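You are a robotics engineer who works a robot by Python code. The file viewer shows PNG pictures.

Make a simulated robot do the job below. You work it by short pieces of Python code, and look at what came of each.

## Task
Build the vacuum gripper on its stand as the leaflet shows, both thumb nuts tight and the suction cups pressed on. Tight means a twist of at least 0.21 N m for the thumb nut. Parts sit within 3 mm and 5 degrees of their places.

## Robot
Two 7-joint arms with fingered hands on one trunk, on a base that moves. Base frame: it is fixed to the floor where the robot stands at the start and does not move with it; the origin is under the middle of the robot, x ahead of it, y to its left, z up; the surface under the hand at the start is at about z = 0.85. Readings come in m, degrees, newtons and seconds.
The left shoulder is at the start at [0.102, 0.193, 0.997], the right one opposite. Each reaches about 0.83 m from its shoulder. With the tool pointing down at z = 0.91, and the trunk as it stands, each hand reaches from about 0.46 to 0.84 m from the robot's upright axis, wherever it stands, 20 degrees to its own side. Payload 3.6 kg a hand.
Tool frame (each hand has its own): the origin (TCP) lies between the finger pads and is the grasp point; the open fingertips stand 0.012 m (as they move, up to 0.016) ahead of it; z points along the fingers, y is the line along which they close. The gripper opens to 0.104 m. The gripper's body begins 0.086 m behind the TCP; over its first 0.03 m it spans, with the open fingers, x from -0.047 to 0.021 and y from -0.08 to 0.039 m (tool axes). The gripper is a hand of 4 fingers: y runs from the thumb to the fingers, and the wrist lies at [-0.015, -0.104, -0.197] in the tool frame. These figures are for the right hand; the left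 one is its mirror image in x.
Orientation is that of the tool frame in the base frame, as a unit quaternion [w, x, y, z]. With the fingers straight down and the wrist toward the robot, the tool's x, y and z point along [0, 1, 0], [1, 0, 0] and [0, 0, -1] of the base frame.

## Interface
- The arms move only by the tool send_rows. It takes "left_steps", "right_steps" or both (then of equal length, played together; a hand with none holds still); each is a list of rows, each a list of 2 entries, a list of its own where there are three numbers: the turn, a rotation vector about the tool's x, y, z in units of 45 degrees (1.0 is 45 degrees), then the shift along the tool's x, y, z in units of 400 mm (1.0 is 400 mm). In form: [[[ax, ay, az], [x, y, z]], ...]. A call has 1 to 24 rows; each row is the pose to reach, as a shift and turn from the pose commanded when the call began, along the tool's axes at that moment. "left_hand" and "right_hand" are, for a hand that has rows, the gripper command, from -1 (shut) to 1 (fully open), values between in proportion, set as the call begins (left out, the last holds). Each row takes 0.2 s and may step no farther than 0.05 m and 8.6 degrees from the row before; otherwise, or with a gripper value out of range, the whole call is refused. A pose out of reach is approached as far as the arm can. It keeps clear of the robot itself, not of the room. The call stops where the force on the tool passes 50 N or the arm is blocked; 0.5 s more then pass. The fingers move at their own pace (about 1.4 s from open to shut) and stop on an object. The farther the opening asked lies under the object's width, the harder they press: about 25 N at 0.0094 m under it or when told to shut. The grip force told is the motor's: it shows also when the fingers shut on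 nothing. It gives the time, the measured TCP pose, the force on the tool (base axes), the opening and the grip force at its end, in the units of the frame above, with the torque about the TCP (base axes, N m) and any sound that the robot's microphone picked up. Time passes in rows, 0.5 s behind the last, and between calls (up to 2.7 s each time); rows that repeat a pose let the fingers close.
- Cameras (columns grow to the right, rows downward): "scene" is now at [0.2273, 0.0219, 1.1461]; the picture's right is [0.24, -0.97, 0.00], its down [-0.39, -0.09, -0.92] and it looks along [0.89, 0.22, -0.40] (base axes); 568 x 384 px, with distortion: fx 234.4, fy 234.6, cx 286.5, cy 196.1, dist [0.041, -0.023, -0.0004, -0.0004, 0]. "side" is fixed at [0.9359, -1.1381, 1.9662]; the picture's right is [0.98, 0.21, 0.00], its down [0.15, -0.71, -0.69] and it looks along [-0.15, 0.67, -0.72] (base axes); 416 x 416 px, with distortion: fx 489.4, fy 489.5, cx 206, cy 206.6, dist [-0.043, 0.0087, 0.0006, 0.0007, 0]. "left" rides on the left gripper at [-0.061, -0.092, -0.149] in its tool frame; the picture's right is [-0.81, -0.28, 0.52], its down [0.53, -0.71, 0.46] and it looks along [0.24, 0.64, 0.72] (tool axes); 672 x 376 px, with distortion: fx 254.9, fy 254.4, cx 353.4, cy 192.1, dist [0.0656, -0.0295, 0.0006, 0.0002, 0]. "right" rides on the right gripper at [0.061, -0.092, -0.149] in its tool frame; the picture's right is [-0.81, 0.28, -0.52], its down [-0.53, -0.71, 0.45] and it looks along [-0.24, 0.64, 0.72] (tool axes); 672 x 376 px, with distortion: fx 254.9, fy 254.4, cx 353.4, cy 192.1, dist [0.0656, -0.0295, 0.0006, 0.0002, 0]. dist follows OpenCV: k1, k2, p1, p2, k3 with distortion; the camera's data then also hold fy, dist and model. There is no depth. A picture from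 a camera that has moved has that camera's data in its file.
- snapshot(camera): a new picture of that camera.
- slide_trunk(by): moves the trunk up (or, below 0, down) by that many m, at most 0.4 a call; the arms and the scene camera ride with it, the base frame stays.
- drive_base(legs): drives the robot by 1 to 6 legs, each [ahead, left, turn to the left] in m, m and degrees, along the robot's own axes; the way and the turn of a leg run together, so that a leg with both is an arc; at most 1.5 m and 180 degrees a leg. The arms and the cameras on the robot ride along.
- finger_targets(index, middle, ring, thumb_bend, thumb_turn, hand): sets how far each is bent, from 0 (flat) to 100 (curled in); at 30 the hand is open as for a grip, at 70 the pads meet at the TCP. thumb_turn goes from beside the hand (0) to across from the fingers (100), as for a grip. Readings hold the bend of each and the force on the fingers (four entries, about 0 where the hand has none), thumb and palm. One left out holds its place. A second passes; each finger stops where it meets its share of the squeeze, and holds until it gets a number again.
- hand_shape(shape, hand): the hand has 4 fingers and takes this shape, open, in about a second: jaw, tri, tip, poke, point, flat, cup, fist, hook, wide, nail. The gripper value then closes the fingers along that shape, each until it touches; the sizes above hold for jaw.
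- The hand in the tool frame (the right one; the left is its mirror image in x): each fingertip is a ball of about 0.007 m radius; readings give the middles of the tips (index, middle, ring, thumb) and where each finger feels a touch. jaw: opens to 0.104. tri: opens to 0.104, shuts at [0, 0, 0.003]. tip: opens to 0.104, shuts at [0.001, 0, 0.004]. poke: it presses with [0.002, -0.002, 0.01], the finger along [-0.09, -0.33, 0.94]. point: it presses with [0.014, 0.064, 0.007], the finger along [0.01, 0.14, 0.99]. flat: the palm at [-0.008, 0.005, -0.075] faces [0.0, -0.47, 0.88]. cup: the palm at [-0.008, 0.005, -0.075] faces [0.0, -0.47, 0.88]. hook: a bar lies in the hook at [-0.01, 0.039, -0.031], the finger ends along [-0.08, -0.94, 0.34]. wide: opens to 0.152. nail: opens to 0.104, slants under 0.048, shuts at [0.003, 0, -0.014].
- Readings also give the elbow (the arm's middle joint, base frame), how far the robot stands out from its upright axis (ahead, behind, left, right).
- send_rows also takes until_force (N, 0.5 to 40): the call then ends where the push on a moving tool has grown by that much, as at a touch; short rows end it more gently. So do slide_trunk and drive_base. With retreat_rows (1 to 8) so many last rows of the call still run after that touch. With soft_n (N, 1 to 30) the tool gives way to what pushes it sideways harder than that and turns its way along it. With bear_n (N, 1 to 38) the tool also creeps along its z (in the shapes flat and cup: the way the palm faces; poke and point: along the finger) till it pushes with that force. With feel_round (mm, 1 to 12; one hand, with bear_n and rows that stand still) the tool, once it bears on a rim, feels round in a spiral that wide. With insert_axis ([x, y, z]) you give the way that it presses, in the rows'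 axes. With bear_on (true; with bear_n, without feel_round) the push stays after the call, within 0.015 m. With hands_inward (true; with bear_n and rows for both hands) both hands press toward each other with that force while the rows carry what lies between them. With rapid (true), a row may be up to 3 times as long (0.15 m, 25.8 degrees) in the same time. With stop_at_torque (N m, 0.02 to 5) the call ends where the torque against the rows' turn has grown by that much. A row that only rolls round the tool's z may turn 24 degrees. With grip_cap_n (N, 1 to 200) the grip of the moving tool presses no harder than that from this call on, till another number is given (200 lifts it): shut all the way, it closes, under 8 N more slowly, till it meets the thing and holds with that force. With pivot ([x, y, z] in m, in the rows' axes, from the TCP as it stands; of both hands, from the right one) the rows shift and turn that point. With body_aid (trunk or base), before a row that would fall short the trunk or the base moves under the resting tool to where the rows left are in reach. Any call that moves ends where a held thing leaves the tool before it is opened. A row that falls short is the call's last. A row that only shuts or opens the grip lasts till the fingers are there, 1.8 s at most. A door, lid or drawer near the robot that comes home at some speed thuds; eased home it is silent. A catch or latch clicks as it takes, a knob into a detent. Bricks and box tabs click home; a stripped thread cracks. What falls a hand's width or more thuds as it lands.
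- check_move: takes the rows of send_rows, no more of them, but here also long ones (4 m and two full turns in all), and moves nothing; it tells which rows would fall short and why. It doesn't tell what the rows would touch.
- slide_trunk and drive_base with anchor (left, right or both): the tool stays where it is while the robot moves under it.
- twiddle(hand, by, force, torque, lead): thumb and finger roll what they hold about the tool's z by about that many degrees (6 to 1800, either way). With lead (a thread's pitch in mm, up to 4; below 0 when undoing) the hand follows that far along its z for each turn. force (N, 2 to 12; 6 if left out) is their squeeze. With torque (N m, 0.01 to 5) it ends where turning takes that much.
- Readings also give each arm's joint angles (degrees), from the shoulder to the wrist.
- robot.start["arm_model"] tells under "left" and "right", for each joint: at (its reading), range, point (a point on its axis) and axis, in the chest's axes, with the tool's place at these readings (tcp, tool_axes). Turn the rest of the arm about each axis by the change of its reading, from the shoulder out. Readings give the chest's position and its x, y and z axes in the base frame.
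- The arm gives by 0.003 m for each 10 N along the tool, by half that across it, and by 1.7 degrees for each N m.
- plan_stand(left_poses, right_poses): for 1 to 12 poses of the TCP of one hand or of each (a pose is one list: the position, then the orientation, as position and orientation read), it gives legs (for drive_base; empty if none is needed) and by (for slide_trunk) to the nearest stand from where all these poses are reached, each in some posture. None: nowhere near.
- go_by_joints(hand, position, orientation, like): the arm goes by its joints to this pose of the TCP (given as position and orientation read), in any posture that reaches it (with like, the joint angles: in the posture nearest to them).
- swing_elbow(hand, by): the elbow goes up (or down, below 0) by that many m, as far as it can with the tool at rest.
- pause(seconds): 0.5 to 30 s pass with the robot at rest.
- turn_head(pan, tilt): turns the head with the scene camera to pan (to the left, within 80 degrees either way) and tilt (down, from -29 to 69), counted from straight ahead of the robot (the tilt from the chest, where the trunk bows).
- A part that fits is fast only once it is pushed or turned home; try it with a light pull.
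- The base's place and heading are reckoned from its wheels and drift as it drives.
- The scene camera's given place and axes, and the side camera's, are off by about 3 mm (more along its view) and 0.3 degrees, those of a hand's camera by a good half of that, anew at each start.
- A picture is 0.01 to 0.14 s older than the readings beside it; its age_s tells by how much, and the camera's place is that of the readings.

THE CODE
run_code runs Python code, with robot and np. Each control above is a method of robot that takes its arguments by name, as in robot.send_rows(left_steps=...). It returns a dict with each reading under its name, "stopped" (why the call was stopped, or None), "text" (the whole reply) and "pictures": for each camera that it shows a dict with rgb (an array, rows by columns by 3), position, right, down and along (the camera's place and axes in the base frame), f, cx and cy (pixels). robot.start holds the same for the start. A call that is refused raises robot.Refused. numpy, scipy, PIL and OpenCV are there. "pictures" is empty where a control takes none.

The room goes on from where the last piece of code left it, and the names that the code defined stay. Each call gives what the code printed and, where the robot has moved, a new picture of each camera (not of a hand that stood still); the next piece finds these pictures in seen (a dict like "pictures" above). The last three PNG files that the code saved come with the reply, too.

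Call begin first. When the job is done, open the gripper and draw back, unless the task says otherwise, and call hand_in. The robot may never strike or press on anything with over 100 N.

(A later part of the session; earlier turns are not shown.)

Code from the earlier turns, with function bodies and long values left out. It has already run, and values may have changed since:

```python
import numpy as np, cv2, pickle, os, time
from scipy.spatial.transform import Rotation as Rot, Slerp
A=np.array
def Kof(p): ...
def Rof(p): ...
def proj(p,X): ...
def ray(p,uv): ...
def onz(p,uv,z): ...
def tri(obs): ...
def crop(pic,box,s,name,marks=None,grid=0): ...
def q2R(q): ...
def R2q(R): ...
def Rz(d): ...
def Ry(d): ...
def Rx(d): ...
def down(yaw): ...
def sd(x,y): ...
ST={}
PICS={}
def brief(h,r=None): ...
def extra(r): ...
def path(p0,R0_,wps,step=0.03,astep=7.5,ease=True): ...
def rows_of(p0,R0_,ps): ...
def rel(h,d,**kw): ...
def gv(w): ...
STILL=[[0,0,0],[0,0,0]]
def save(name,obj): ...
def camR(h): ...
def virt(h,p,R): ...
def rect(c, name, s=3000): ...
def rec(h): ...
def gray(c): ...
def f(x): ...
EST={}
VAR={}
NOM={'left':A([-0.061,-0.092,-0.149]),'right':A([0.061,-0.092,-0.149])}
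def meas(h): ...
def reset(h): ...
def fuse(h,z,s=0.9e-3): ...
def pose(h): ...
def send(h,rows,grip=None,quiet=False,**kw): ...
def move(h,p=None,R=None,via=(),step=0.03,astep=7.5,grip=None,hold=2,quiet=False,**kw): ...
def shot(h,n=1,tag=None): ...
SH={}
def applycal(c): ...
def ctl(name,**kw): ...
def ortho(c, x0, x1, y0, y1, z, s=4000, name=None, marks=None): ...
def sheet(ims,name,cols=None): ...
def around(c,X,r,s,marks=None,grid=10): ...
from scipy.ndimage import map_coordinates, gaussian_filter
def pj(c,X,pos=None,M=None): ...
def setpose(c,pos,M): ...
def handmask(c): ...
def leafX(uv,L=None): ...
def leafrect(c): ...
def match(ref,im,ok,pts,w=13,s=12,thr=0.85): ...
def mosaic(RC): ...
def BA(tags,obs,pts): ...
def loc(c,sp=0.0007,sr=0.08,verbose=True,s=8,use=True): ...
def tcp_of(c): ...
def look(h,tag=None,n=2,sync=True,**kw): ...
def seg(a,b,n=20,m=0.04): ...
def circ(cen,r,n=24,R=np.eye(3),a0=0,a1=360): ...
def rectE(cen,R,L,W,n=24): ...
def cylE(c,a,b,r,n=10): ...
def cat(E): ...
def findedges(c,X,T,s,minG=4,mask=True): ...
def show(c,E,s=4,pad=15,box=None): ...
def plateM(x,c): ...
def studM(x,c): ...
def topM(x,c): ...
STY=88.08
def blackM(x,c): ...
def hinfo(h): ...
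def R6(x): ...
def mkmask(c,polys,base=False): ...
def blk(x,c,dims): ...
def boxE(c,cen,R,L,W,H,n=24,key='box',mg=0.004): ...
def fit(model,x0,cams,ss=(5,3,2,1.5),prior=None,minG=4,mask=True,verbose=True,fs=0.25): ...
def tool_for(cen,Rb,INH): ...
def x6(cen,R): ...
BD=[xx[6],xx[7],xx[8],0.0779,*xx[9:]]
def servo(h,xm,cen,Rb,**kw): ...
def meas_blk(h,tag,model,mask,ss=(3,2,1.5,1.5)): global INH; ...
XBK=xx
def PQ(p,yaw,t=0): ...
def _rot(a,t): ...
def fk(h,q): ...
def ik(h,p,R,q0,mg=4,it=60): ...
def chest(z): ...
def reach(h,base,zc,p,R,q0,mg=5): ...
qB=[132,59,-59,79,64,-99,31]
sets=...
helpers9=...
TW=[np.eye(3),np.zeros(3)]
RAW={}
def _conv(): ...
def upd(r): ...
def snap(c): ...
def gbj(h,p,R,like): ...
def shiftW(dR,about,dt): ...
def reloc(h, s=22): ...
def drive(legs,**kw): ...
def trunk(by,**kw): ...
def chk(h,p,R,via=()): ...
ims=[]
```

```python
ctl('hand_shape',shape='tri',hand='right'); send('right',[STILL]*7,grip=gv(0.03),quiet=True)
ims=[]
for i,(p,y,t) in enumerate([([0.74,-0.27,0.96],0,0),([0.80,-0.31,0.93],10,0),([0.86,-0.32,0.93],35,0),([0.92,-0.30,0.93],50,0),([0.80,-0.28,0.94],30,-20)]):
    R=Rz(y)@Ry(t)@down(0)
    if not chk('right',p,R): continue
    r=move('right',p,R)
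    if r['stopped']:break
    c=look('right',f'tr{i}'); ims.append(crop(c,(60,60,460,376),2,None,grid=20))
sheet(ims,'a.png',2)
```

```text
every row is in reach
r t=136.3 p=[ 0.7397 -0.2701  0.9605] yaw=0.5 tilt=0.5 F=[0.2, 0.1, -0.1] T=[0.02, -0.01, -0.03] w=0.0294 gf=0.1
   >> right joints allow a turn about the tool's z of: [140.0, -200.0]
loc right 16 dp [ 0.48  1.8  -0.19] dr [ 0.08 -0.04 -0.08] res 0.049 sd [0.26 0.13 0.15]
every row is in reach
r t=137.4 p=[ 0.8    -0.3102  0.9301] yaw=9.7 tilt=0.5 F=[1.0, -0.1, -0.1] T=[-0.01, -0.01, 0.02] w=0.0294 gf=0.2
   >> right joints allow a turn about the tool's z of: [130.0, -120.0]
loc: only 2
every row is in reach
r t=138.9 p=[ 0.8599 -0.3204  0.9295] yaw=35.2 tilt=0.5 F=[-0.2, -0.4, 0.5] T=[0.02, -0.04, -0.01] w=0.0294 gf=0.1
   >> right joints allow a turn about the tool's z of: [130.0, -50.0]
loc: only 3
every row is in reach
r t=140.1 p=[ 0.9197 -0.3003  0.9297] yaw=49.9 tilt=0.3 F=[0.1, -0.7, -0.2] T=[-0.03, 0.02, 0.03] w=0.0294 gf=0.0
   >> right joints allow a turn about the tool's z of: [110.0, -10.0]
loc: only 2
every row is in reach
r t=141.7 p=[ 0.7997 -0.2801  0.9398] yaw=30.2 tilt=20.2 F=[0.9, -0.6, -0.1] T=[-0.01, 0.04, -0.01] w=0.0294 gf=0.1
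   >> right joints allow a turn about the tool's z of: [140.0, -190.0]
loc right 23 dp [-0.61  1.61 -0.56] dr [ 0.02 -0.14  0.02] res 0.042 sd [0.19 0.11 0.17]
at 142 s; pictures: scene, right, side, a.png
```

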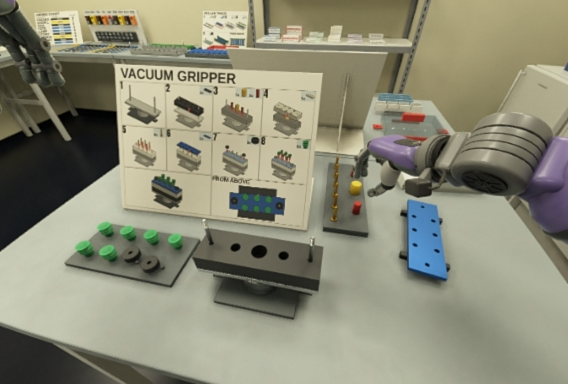

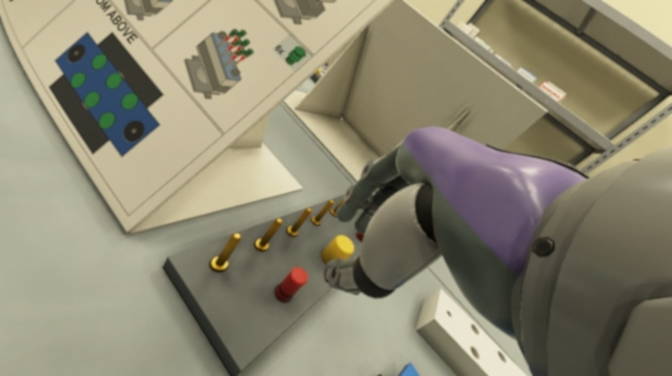

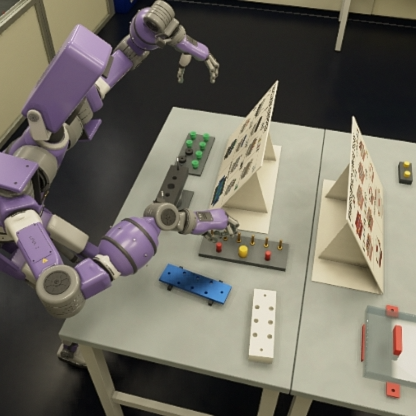

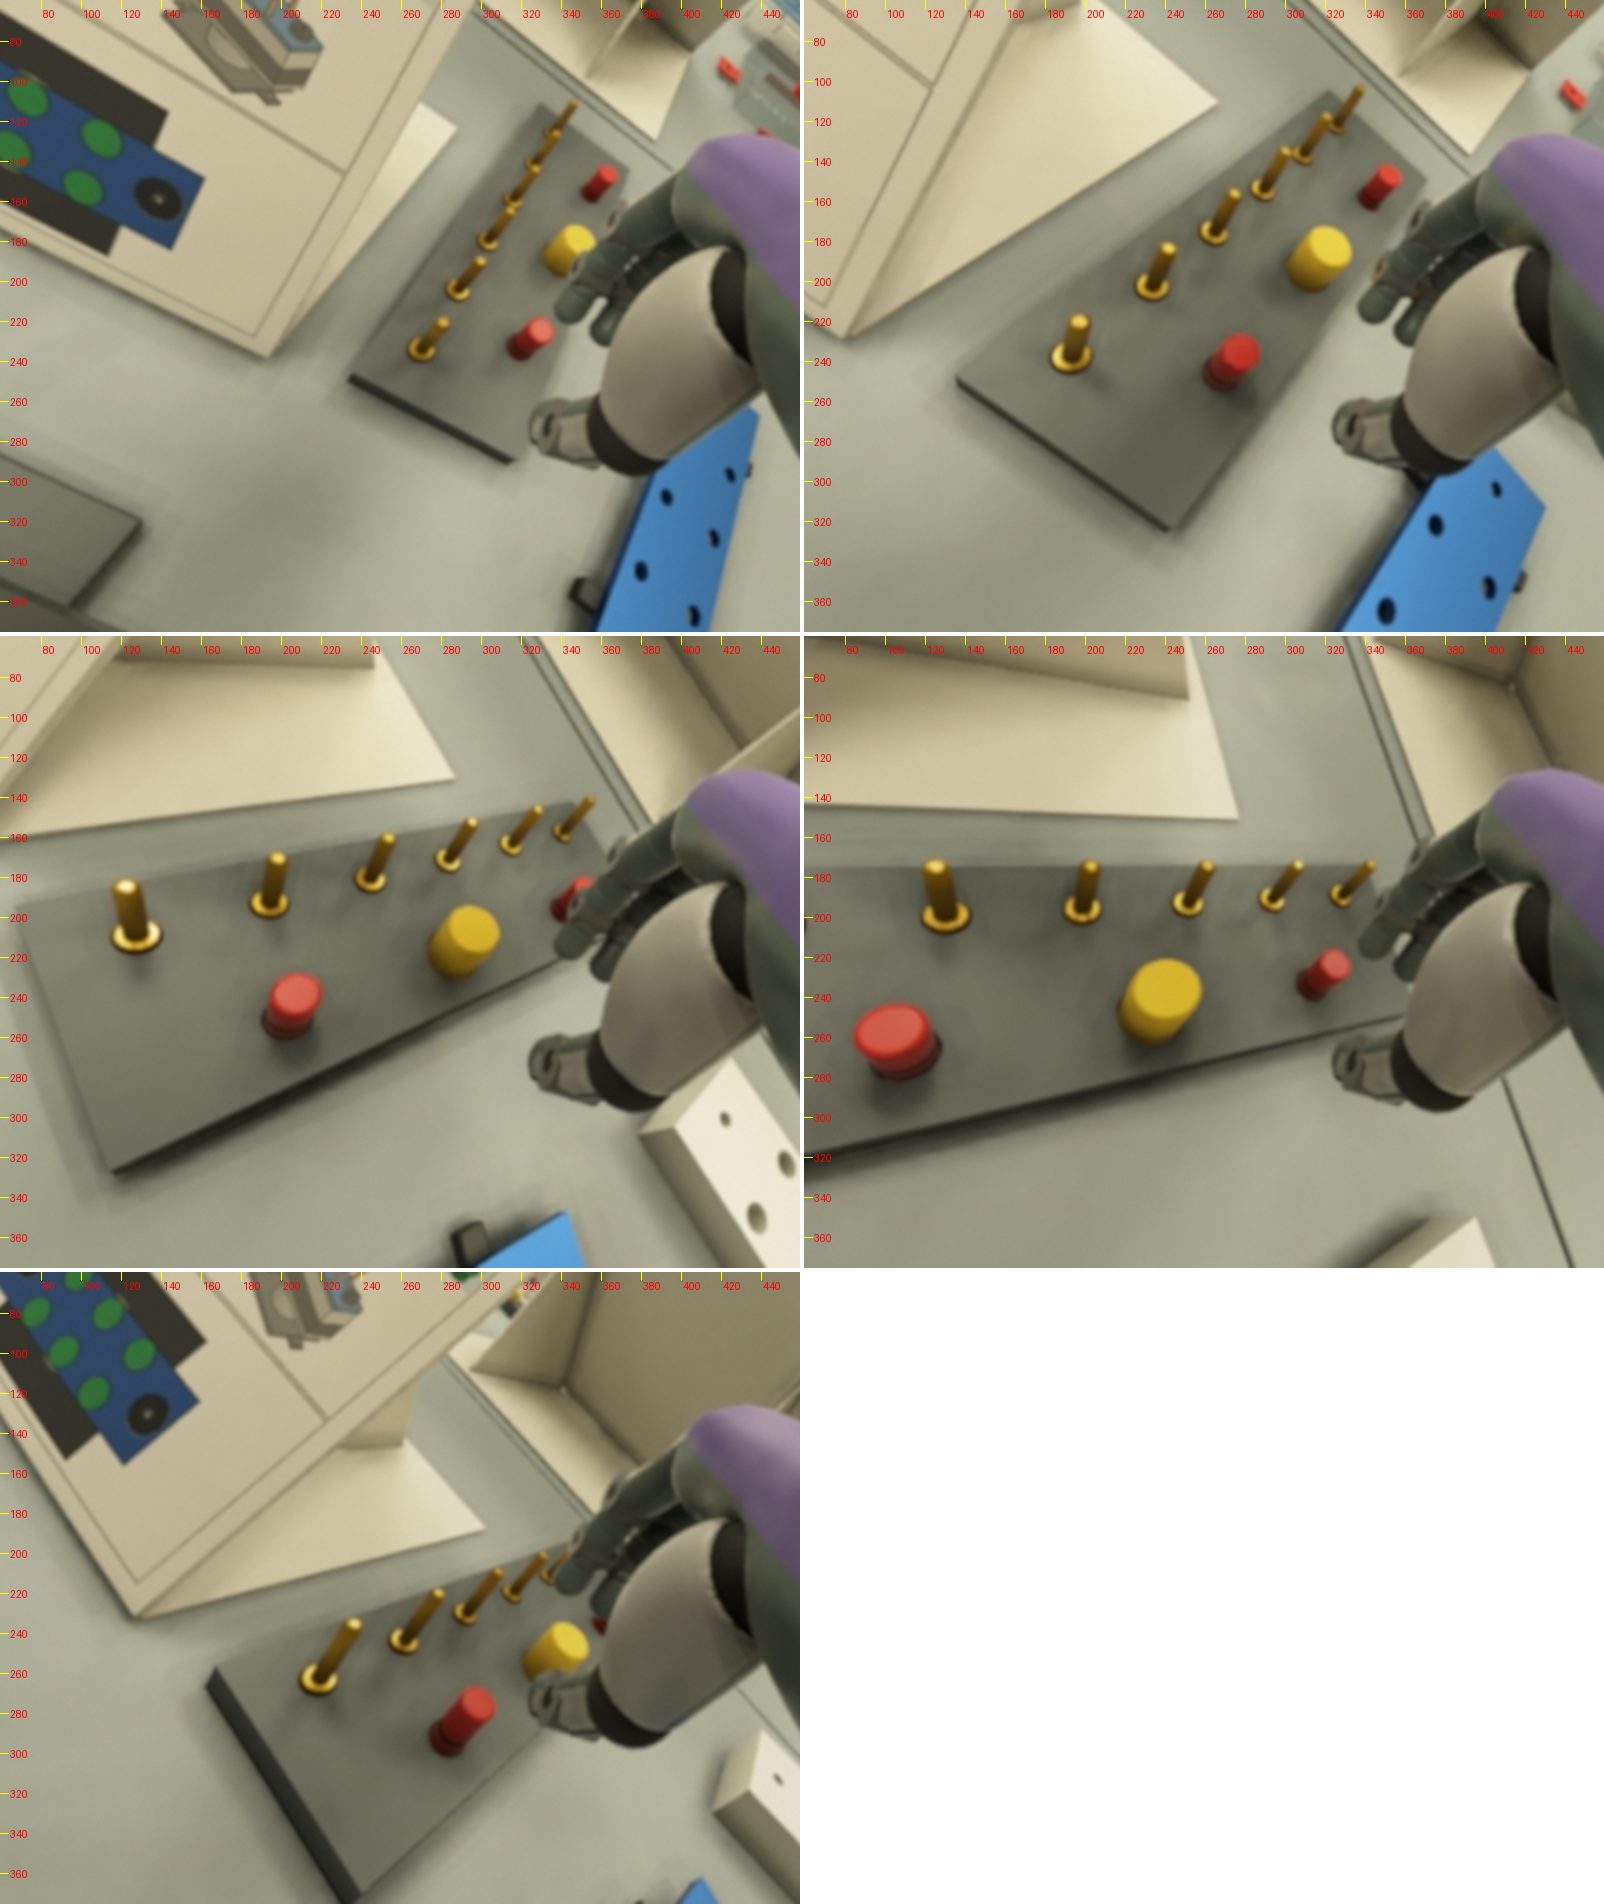

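```python
helpers10 = r'''
PAIRS=[]
def look(h,tag=None,n=2,sync=True,**kw):
    c=shot(h,n,tag); 
    if h in NOM:
        Rm=meas(h)[1]; w=(meas(h)[0]+c['raw_position']-Rm@NOM[h])/2
        od=TW[0].T@(w-TW[1]); odR=TW[0].T@Rof(c)
    loc(c,**kw)
    if sync and h in NOM and 'loc' in c and c['locsd'][:3].max()<0.00045:
        pw=tcp_of(c)[0]
        if not PAIRS or np.linalg.norm(PAIRS[-1][0]-od)>3e-4: PAIRS.append((od,pw,np.degrees(Rot.from_matrix(Rof(c)@odR.T).as_rotvec()[2])))
        retw()
        EST[h]=pw; VAR[h]=0.25e-3**2
    return c
def retw():
    if not PAIRS: return
    Q=PAIRS[-25:]
    yaw0=np.degrees(np.arctan2(TW[0][1,0],TW[0][0,0]))
    R=Rz((sum(q[2] for q in Q)+yaw0)/(len(Q)+1)); t=np.mean([q[1]-R@q[0] for q in Q],0); t[2]=0
    dR=R@TW[0].T
    for h in EST: EST[h]=R@(TW[0].T@(EST[h]-TW[1]))+t
    TW[0]=R;TW[1]=t;_conv()
_drive0=drive
def drive(legs,**kw):
    PAIRS.clear(); return _drive0(legs,**kw)
def vcyl(x,c,h0=0.002,h1=0.016,n=24):
    return [circ(x[:3],x[3],n)]+cylE(c,[x[0],x[1],x[2]-h0],[x[0],x[1],x[2]-h1],x[3],8)
'''
open('helpers10.py','w').write(helpers10); exec(helpers10)
c=look('right',sp=0.002); print(TW)
for t in('tr1','tr2','tr3'): SH[t]['position']=SH[t]['position']+[0,0.001,0]
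T=[SH[f'tr{i}'] for i in range(5)]
HP_RT=[[672,135],[600,168],[510,138],[440,120],[405,125],[390,148],[358,158],[330,200],[330,222],[350,236],[350,256],[320,256],[320,285],[380,302],[440,262],[475,315],[520,350],[525,376],[672,376]]
for c in T: mkmask(c,[HP_RT])
r1,_=tri([(T[1],(278,236)),(T[2],(208,238)),(T[3],(103.5,257))]);ye,_=tri([(T[1],(323,183)),(T[2],(296.5,205.5)),(T[3],(241,235.5))]);r2,_=tri([(T[1],(351.5,148)),(T[3],(325,224))]);print(r1,ye,r2)
R1=fit(vcyl,[*r1,0.007],T,ss=(3,2,1.5));YE=fit(vcyl,[*ye,0.0115],T,ss=(3,2,1.5));R2=fit(vcyl,[*r2,0.007],T,ss=(3,2,1.5))
tp1=[(195.5-.5,220),(242,183),(275.5,156),(301,135),(321,117),(337.5,103.5)]
tp1=[((x-804)/2+59.5,y/2+59.5) for x,y in[(1079,322),(1168,248),(1235,194),(1286,151),(1326,116),(1360,89)]]
tp3=[((x-804)/2+59.5,(y-636)/2+59.5) for x,y in[(935,866),(1091,866),(1208,865),(1298,864),(1371,864)]]
tp2=[(x/2+59.5,(y-636)/2+59.5) for x,y in[(126,887),(278,858),(389,838),(473,822),(538,809),(591,800)]]
for i in range(6):
    o=[(T[1],tp1[i]),(T[2],tp2[i])]
    print(i,tri(o), tri(o+[(T[3],tp3[i-1])]) if i else '')
sheet([around(T[k],x[:3]-[0,0,0.01],30,7,marks=cat(vcyl(x,T[k]))[0]) for k,x in[(1,R1),(2,R1),(4,R1),(1,YE),(3,YE),(3,R2)]],'a.png',3)
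```

```text
loc right 23 dp [-0.33  0.17 -0.4 ] dr [ 0.02 -0.14  0.01] res 0.04 sd [0.19 0.11 0.17]
[array([[ 1.    , -0.0001,  0.    ],
       [ 0.0001,  1.    ,  0.    ],
       [ 0.    ,  0.    ,  1.    ]]), array([-0.0016,  0.0016,  0.    ])]
[ 0.7897 -0.2706  0.8877] [ 0.8596 -0.2711  0.8892] [ 0.9316 -0.2711  0.8848]
fit [0.78947, -0.27085, 0.88958, 0.00685] n 144 med 0.331 inl 0.61 sd [4e-05, 5e-05, 9e-05, 3e-05]
fit [0.85978, -0.27104, 0.88938, 0.01125] n 136 med 0.31 inl 0.63 sd [0.0001, 7e-05, 0.00015, 5e-05]
fit [0.93066, -0.27169, 0.88814, 0.00712] n 114 med 0.313 inl 0.75 sd [0.00018, 8e-05, 0.0002, 6e-05]
0 (array([ 0.7605, -0.223 ,  0.896 ]), [array([-0. , -0.1]), array([-0.1,  0. ])]) 
1 (array([ 0.8014, -0.2229,  0.8956]), [array([-0. , -0.1]), array([-0.,  0.])]) (array([ 0.8001, -0.2241,  0.8977]), [array([0.7, 0.6]), array([-1.1,  0.3]), array([ 1.3, -1.1])])
2 (array([ 0.8424, -0.2235,  0.8953]), [array([ 0. , -0.2]), array([-0.1,  0.2])]) (array([ 0.8405, -0.2247,  0.8976]), [array([0.6, 0.4]), array([-1. ,  0.3]), array([ 0.9, -0.9])])
3 (array([ 0.8841, -0.2234,  0.8944]), [array([ 0. , -0.3]), array([-0.1,  0.2])]) (array([ 0.881 , -0.2248,  0.8974]), [array([0.6, 0.3]), array([-1.1,  0.2]), array([ 0.8, -0.7])])
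4 (array([ 0.9256, -0.223 ,  0.8936]), [array([ 0. , -0.3]), array([-0.1,  0.2])]) (array([ 0.9214, -0.2245,  0.8969]), [array([0.5, 0.3]), array([-1. ,  0.1]), array([ 0.8, -0.6])])
5 (array([ 0.9665, -0.2239,  0.893 ]), [array([ 0.1, -0.3]), array([-0.1,  0.2])]) (array([ 0.9619, -0.2251,  0.8962]), [array([0.4, 0.1]), array([-0.9, -0. ]), array([ 0.5, -0.1])])
at 142 s; pictures: a.png
```

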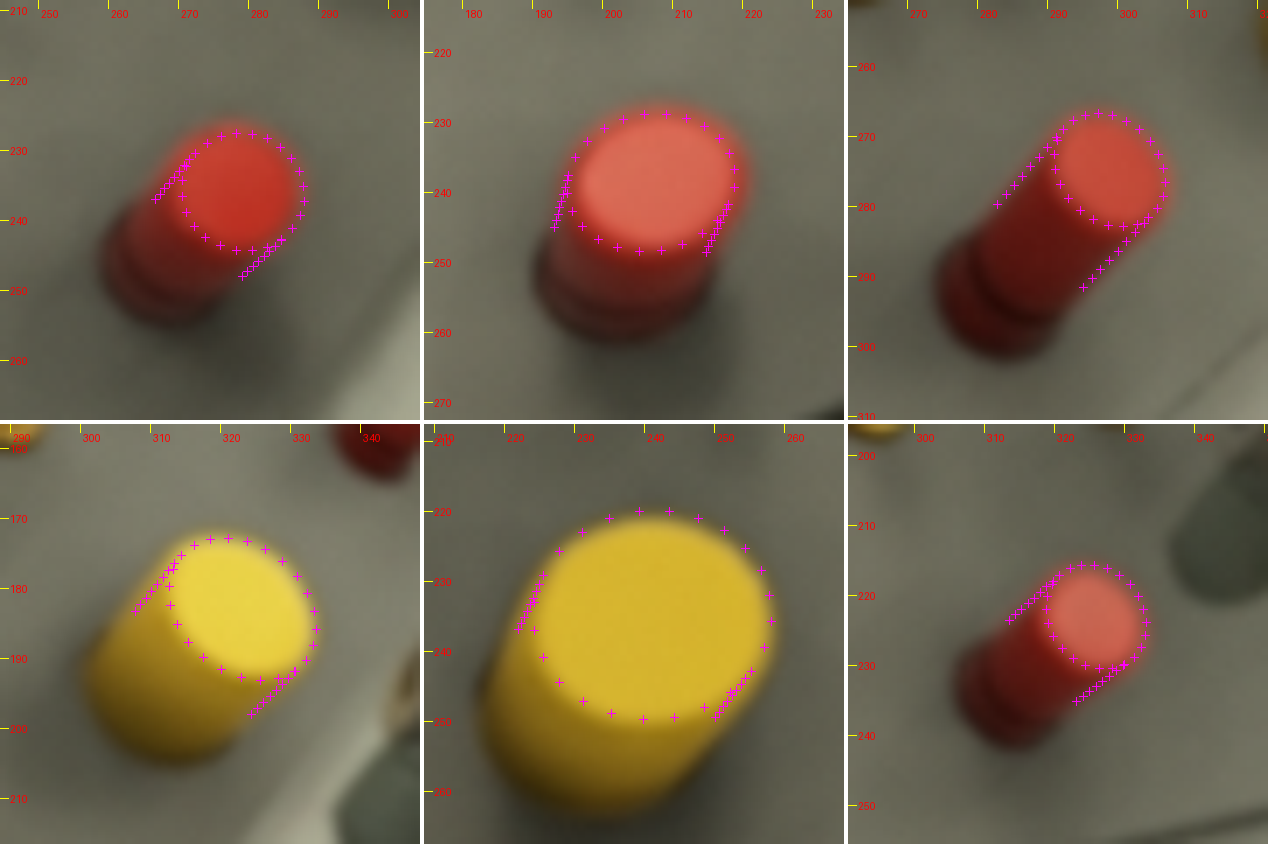

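```python
Rg=down(0); pg=A([R1[0]-0.0012,R1[1],0.886])
move('right',pg+[0,0,0.035],Rg,grip=gv(0.03))
c=look('right','p0'); mkmask(c,[HP_RT])
x=fit(vcyl,[*R1[:3],0.007],[c],ss=(3,2,1.5),prior=[1,1,0.0003,0.0002])
pg=A([x[0]-0.0012,x[1],0.886])
move('right',pg,Rg,step=0.005,until_force=3)
c1=look('right','p1'); s=shot('scene',2)
sheet([around(c,x[:3],50,5,marks=cat(vcyl(x,c))[0]),around(c1,x[:3],50,5,marks=cat(vcyl(x,c1))[0]),around(s,x[:3],35,7)],'a.png',3)
```

```text
r t=143.3 p=[ 0.7882 -0.271   0.9209] yaw=0.0 tilt=0.2 F=[0.1, -1.2, 1.1] T=[0.03, 0.0, -0.02] w=0.0294 gf=0.1
   >> right joints allow a turn about the tool's z of: [120.0, -140.0]
loc right 7 dp [ 0.2   0.78 -0.9 ] dr [ 0.01 -0.1   0.04] res 0.089 sd [0.28 0.22 0.19]
fit [0.78894, -0.27061, 0.88959, 0.00714] n 26 med 0.053 inl 1.0 sd [0.00018, 0.00012, 0.00025, 9e-05]
r t=145.3 p=[ 0.7878 -0.2704  0.8861] yaw=0.1 tilt=0.2 F=[0.5, -0.5, 0.0] T=[0.0, 0.04, 0.0] w=0.0294 gf=0.0
   >> right joints allow a turn about the tool's z of: [120.0, -140.0]
loc: only 2
at 145 s; pictures: scene, right, side, a.png
```

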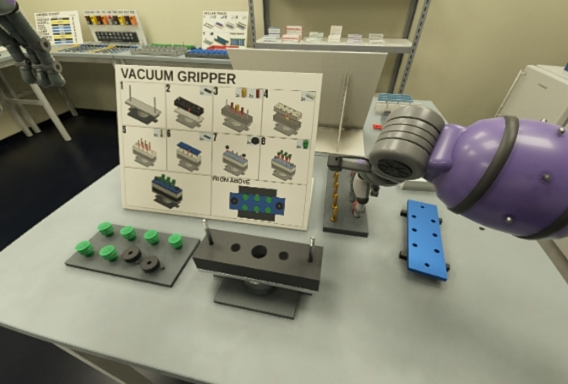

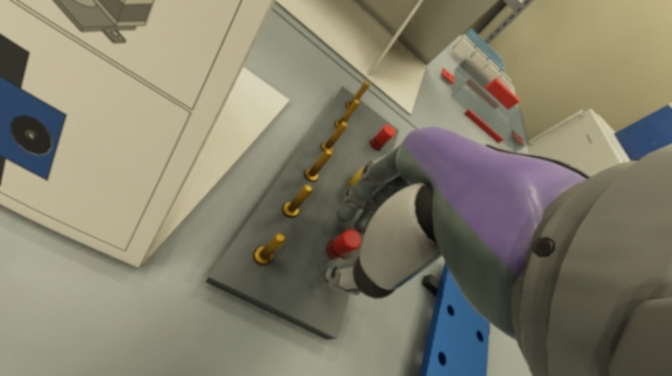

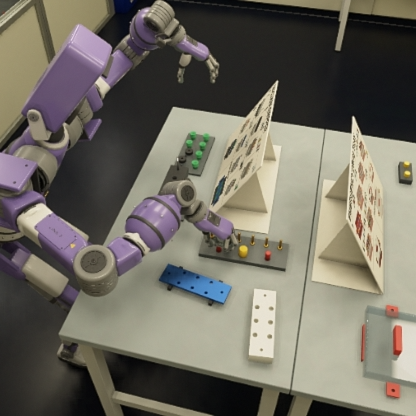

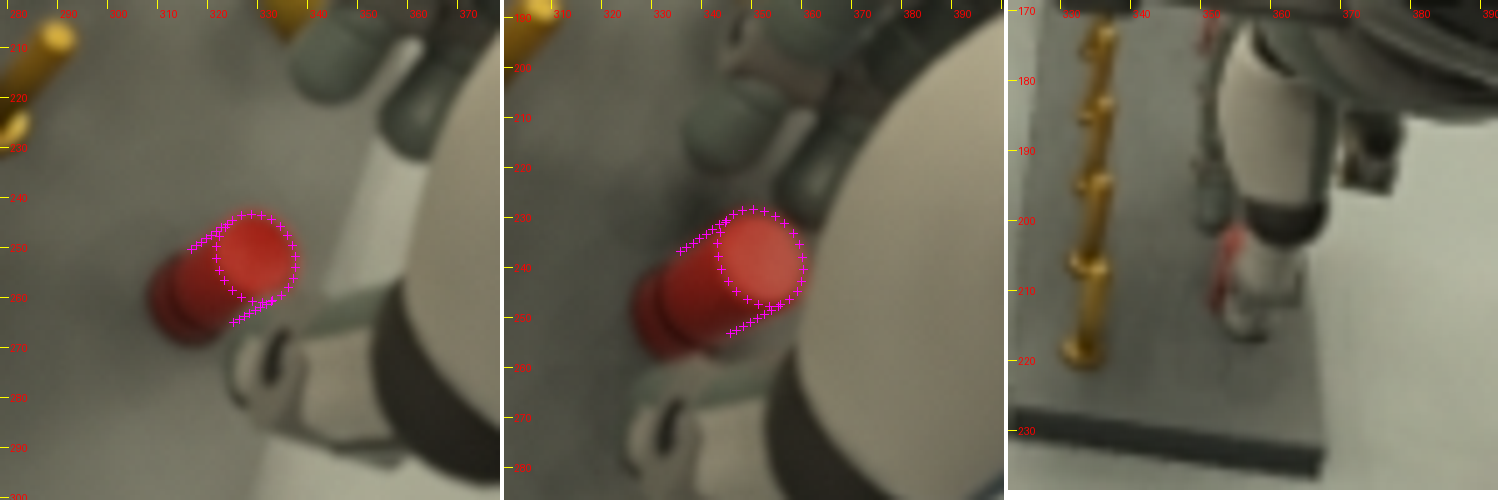

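```python
send('right',[STILL]*10,grip=-1,grip_cap_n=7); hinfo('right')
c1=shot('right',2)
rel('right',[0,0,0.03],step=0.003); hinfo('right')
c2=shot('right',2); s=shot('scene',2); p,R=pose('right')
sheet([around(c1,c1['tcp'][0],40,6),around(c2,p,40,6),around(s,p,30,8)],'a.png',3)
```

```text
r t=148.5 p=[ 0.788  -0.2704  0.886 ] yaw=0.1 tilt=0.2 F=[-0.4, 0.1, 0.3] T=[0.01, -0.01, 0.03] w=0.0053 gf=4.6
   >> right joints allow a turn about the tool's z of: [120.0, -140.0]
  tips [[0.0087, 0.0106, 0.0036], [-0.0089, 0.0125, 0.0036], [-0.0251, -0.0049, -0.0628], [0.0012, -0.0106, 0.0023]] ff [2.1, 3.7, 0.0, 0.1, 5.1, 0.0] bend [67.0, 66.0, 100.0, 68.0, 100.0]
r t=151.0 p=[ 0.788  -0.2703  0.916 ] yaw=0.1 tilt=0.2 F=[-0.9, 0.4, 0.2] T=[0.01, 0.03, -0.03] w=0.0053 gf=5.1
   >> right joints allow a turn about the tool's z of: [120.0, -140.0]
  tips [[0.0087, 0.0106, 0.0036], [-0.0089, 0.0125, 0.0036], [-0.0251, -0.0049, -0.0628], [0.0012, -0.0106, 0.0023]] ff [2.4, 3.7, 0.0, 0.0, 5.1, 0.0] bend [67.0, 66.0, 100.0, 68.0, 100.0]
at 151 s; pictures: scene, right, side, a.png
```

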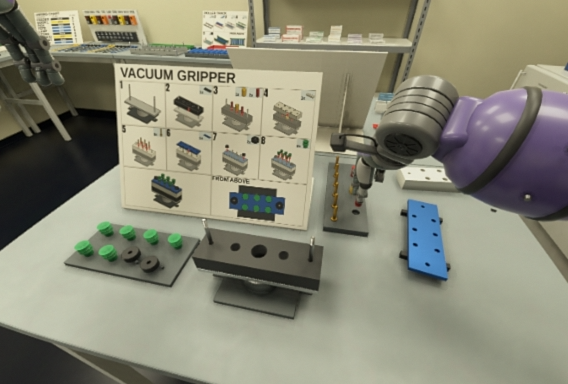

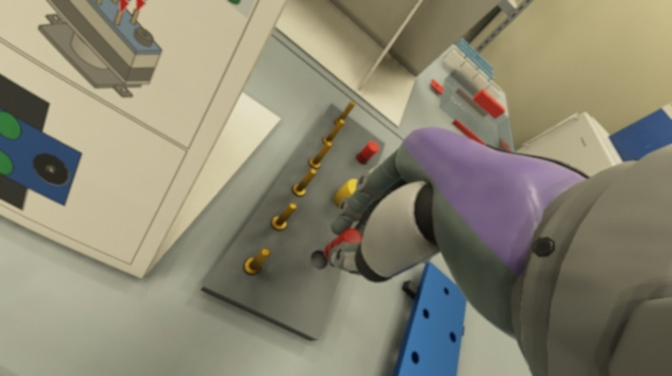

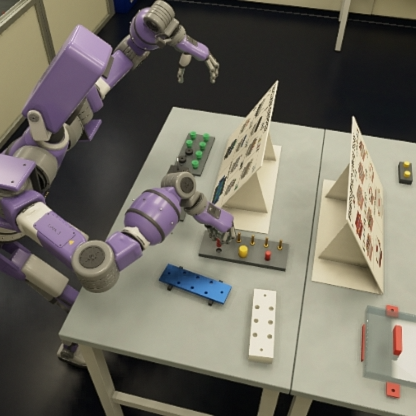

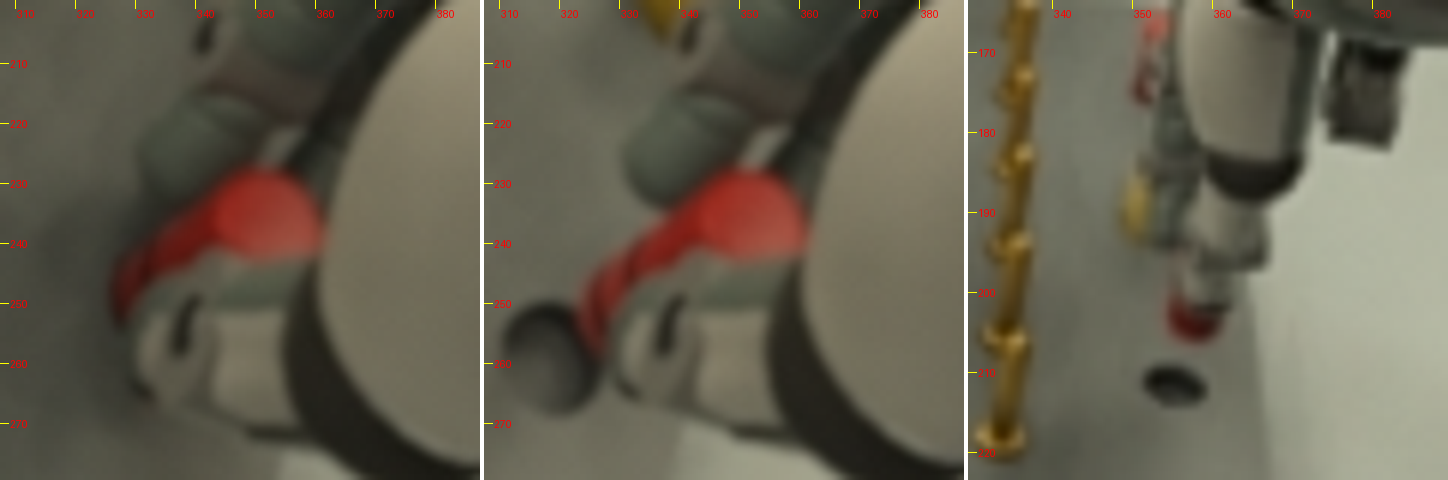

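```python
cc=c2; p,R=cc['tcp']
HP_RC=[[672,135],[600,168],[510,138],[440,120],[405,125],[390,148],[358,165],[336,210],[328,228],[338,238],[346,226],[362,226],[360,240],[342,239],[327,254],[327,272],[380,290],[440,262],[475,315],[520,350],[525,376],[672,376]]
mkmask(cc,[HP_RC])
xin=fit(lambda x,c:vcyl(x,c,0.008,0.018),[p[0]+0.0012,p[1],p[2]+0.0036,0.0071],[cc],ss=(2,1.5),prior=[.001,.001,0.0003,0.0001]); print(R.T@(xin[:3]-p))
OFF=R.T@(xin[:3]-p)
ctl('hand_shape',shape='tri',hand='left'); send('left',[STILL]*7,grip=gv(0.01),quiet=True)
obsP,obsR=A([0.68,0.09,0.97]),down(-55)
if chk('left',obsP,obsR,via=[([0.64,0.13,1.05],down(-30))]):
    move('left',obsP,obsR,via=[([0.64,0.13,1.05],down(-30))])
E=Rz(STY)[:,0]; BKC=XBK[:3].copy(); E=Rz(XBK[3])[:,0]
hole=BKC+0.038*E; print(hole)
Rt=down(10); pt=hole-Rt@OFF; pt[2]=0.965
via=[([0.76,-0.28,0.97],down(0)),([0.66,-0.26,1.03],down(5)),([pt[0],pt[1],1.03],Rt)]
if chk('right',pt,Rt,via=via): move('right',pt,Rt,via=via,step=0.02)
cr=look('right'); cl=look('left'); s=shot('scene',2); loc(s,sp=0.004,sr=0.3)
p,R=pose('right')
sheet([around(cr,hole+[0,0,0.02],40,6),around(cl,hole+[0,0,0.02],40,6),around(s,hole+[0,0,0.02],30,8)],'a.png',3)
```

```text
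fit [0.79002, -0.27119, 0.91963, 0.00713] n 18 med 0.21 inl 0.83 sd [0.00022, 0.00018, 0.00024, 8e-05]
[-0.0008  0.0019 -0.0037]
every row is in reach
l t=157.9 p=[0.6786 0.0895 0.9688] yaw=-55.2 tilt=0.2 F=[-0.2, 0.1, 0.2] T=[-0.01, 0.02, -0.02] w=0.01 gf=0.1
   >> left joints allow a turn about the tool's z of: [150.0, -190.0]
[ 0.6089 -0.0701  0.9273]
every row is in reach
r t=163.5 p=[ 0.6079 -0.0692  0.9647] yaw=9.6 tilt=0.2 F=[-0.1, 0.9, -0.9] T=[0.01, -0.01, -0.02] w=0.0052 gf=4.7
   >> right joints allow a turn about the tool's z of: [90.0, -200.0]
loc right 44 dp [0.41 0.63 0.13] dr [-0.04 -0.11 -0.04] res 0.032 sd [0.14 0.25 0.28]
loc left 49 dp [ 0.8  -1.27 -0.06] dr [ 0.06 -0.06 -0.05] res 0.038 sd [0.09 0.13 0.19]
loc: only 2
at 164 s; pictures: scene, right, left, side, a.png
```

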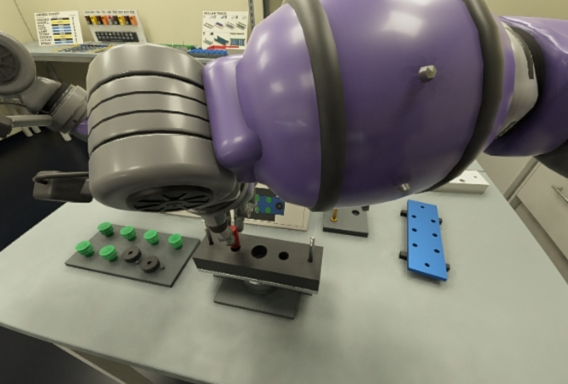

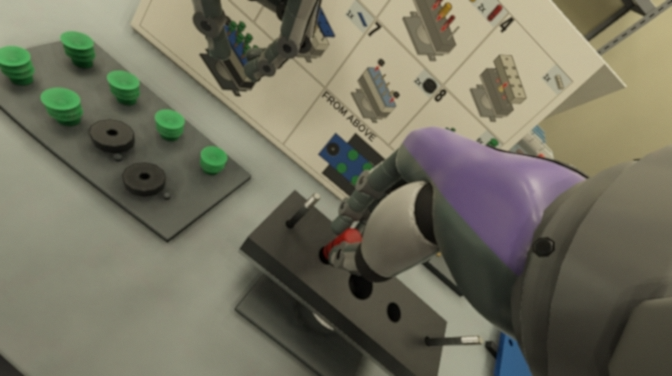

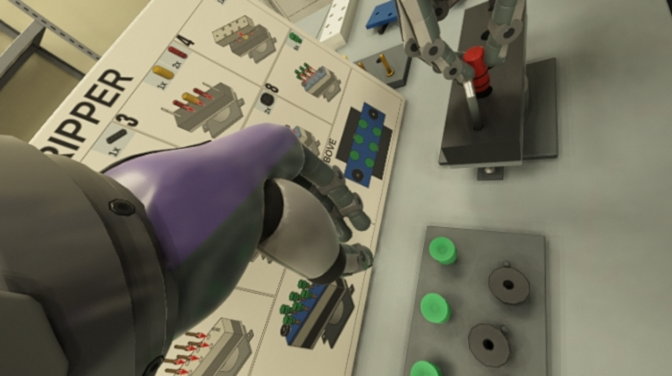

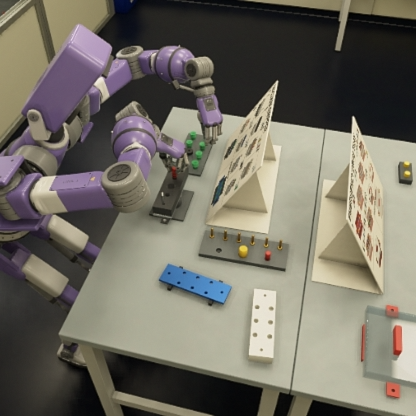

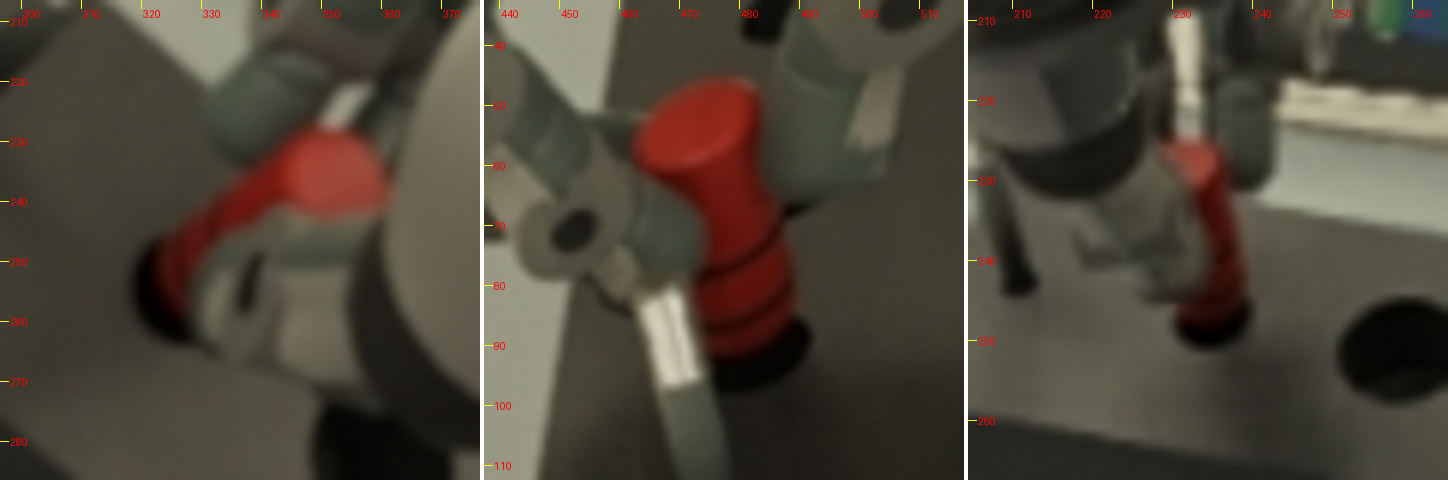

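```python
helpers11 = r'''
def chan(c,w,ratio=False):
    d=dict(c); f=gaussian_filter(c['rgb'].astype(float),(0.5,0.5,0)); g=f@A(w,float)
    if ratio: g=200*g/(f.sum(-1)/3+25)
    d['_f']=np.repeat(g[...,None],3,-1); return d
def arc(c,cen,r,R,n,near=True,span=150,key='arc'):
    v=R.T@(c['position']-cen); a=np.degrees(np.arctan2(v[1],v[0]))+(0 if near else 180)
    return circ(cen,r,n,R,a-span/2+span/n/2,a+span/2+span/n/2)
def tcyl(x,c,h0=0.010,h1=0.003):
    # x: top centre, tilt about x and y (deg), radius, length
    R=Rx(x[3])@Ry(x[4]); top=A(x[:3]); bot=top-R[:,2]*x[6]
    return [arc(c,top,x[5],R,14,False,190),arc(c,bot,x[5]-0.0004,R,14,True,160)]+cylE(c,top-R[:,2]*h0,bot+R[:,2]*h1,x[5],10)
def botof(x): return A(x[:3])-(Rx(x[3])@Ry(x[4]))[:,2]*x[6]
def marks(c,E,X,r=36,s=7):
    u,v=pj(c,X)[0]; return show(c,E,s,box=(u-r,v-r,u+r,v+r))
'''
open('helpers11.py','w').write(helpers11); exec(helpers11)
p,R=pose('right'); mkmask(cr,[HP_RC]); mkmask(cl,[])
cams=[chan(cr,[1,-1,0],True),chan(cl,[1,-1,0],True)]
x=fit(tcyl,[*(p+R@OFF),0,0,0.0071,0.033],cams,ss=(3,2,1.5,1.5),prior=[.001,.001,.001,2,2,.0003,.004],minG=8)
print('bottom',botof(x),'hole',hole)
hl=[circ(hole,BD[6],24)]
sheet([marks(c,tcyl(x,c)+hl,hole+[0,0,0.02]) for c in(cr,cl)],'a.png')
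```

```text
fit [0.61109, -0.07015, 0.96823, 0.17969, 3.52467, 0.00674, 0.0361] n 68 med 0.183 inl 0.76 sd [0.00014, 0.00025, 0.00022, 0.6185, 0.41238, 0.00011, 0.00026]
bottom [ 0.6089 -0.07    0.9322] hole [ 0.6089 -0.0701  0.9273]
at 164 s; pictures: a.png
```

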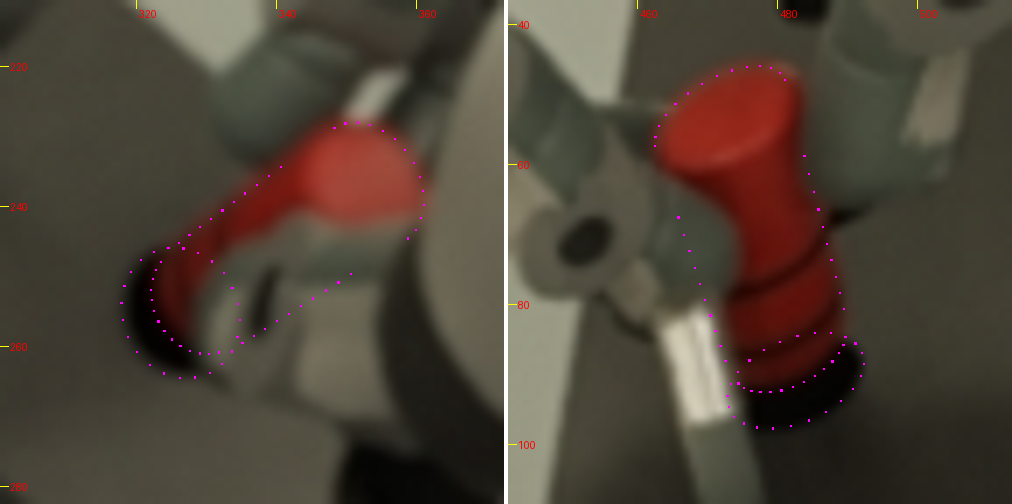

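```python
r=rel('right',[-0.0003,0,-0.011],step=0.001,until_force=3)
cl1=look('left'); ims=[marks(cl1,hl,hole+[0,0,0.015])]
if not r['stopped']:
    r=rel('right',[-0.0004,0,-0.012],step=0.001,until_force=3)
    cl1=look('left'); ims.append(marks(cl1,hl,hole+[0,0,0.015]))
cr=look('right'); ims.append(marks(cr,hl,hole+[0,0,0.015])); hinfo('right')
sheet(ims,'a.png')
```

```text
r t=166.5 p=[ 0.6084 -0.0698  0.9543] yaw=9.6 tilt=0.2 F=[-0.3, -0.2, 0.2] T=[-0.02, -0.01, 0.02] w=0.0052 gf=4.6
   >> right joints allow a turn about the tool's z of: [80.0, -200.0]
loc left 49 dp [-0.12  0.05 -0.01] dr [ 0.07 -0.06 -0.02] res 0.036 sd [0.09 0.13 0.18]
r t=169.7 p=[ 0.608  -0.0697  0.9423] yaw=9.6 tilt=0.2 F=[-0.5, 1.3, -0.6] T=[-0.02, 0.02, -0.03] w=0.0052 gf=5.2
   >> right joints allow a turn about the tool's z of: [80.0, -200.0]
loc left 49 dp [-0.1   0.21 -0.1 ] dr [ 0.07 -0.06 -0.02] res 0.035 sd [0.09 0.13 0.18]
loc right 38 dp [ 0.3   0.52 -0.28] dr [-0.03 -0.02 -0.04] res 0.032 sd [0.12 0.26 0.29]
  tips [[0.0087, 0.0106, 0.0036], [-0.0089, 0.0125, 0.0036], [-0.0251, -0.0049, -0.0628], [0.0012, -0.0106, 0.0023]] ff [2.3, 3.8, 0.2, 0.1, 5.0, 0.0] bend [67.0, 66.0, 100.0, 68.0, 100.0]
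at 170 s; pictures: scene, right, side, a.png
```

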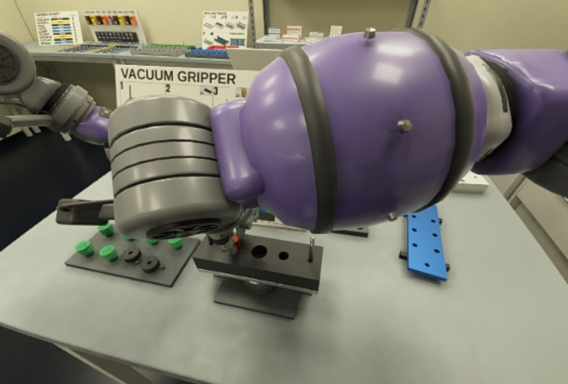

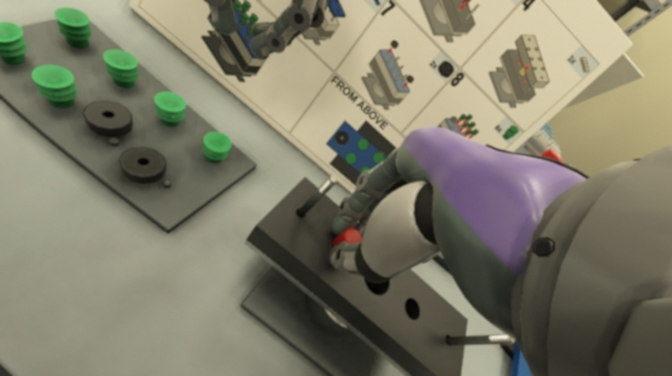

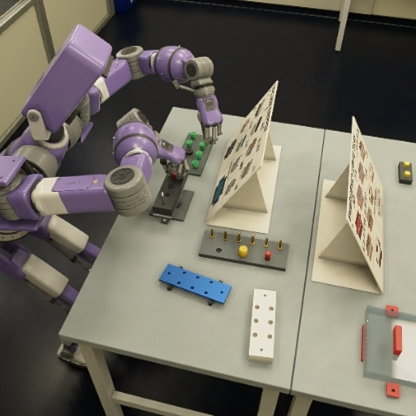

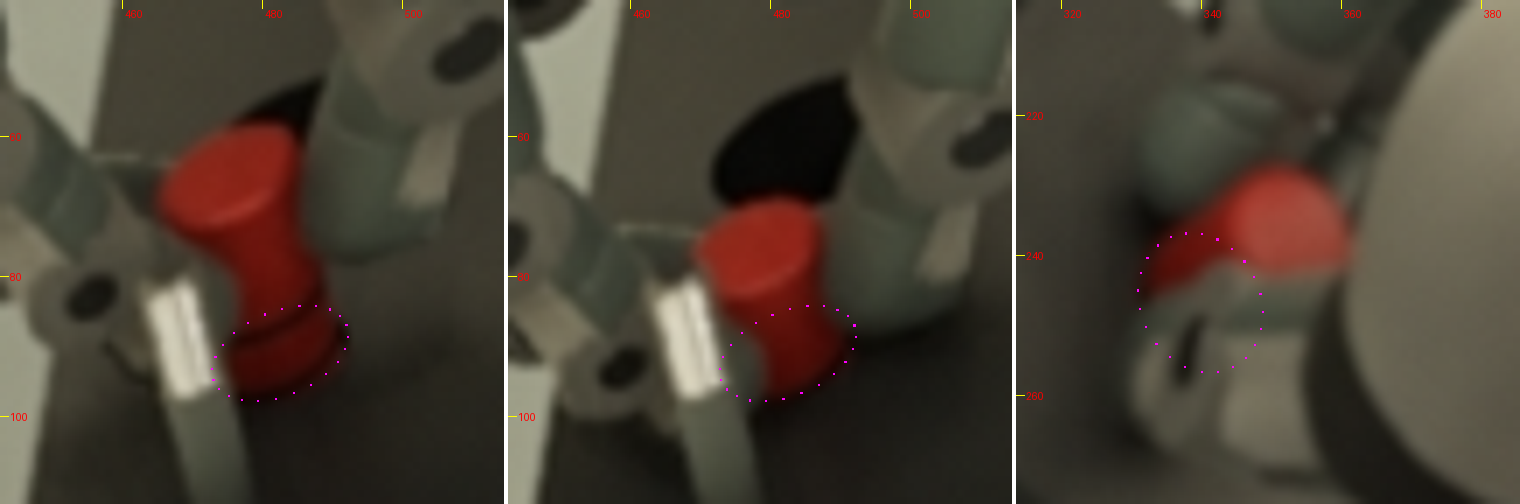

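```python
r=rel('right',[0,0,-0.002],step=0.001,until_force=3)
send('right',[STILL]*6,grip=gv(0.024))
cl1=look('left')
rel('right',[0,0,0.035],step=0.005)
cl2=look('left');cr=look('right'); mkmask(cr,[HP_RT]);mkmask(cl2,[])
sheet([marks(k,hl,hole+[0,0,0.01]) for k in(cl1,cl2,cr)],'a.png')
```

```text
r t=170.7 p=[ 0.6083 -0.0693  0.9403] yaw=9.6 tilt=0.2 F=[-0.1, -0.3, 1.9] T=[-0.03, 0.02, -0.01] w=0.0052 gf=4.7
   >> right joints allow a turn about the tool's z of: [80.0, -200.0]
r t=173.0 p=[ 0.6083 -0.0693  0.9403] yaw=9.6 tilt=0.2 F=[0.0, 0.0, 0.8] T=[0.02, -0.01, 0.02] w=0.0234 gf=0.1
   >> right joints allow a turn about the tool's z of: [80.0, -200.0]
loc left 49 dp [-0.19  0.47 -0.11] dr [ 0.07 -0.06 -0.02] res 0.034 sd [0.09 0.13 0.18]
r t=174.9 p=[ 0.6084 -0.0692  0.9752] yaw=9.5 tilt=0.2 F=[0.0, -0.7, 0.4] T=[-0.01, -0.01, 0.0] w=0.0248 gf=0.1
   >> right joints allow a turn about the tool's z of: [90.0, -200.0]
loc left 49 dp [-0.05  0.16 -0.14] dr [ 0.07 -0.06 -0.01] res 0.034 sd [0.09 0.13 0.18]
loc right 46 dp [0.38 0.43 0.11] dr [ 0.03 -0.05 -0.01] res 0.027 sd [0.14 0.26 0.28]
at 175 s; pictures: scene, right, side, a.png
```

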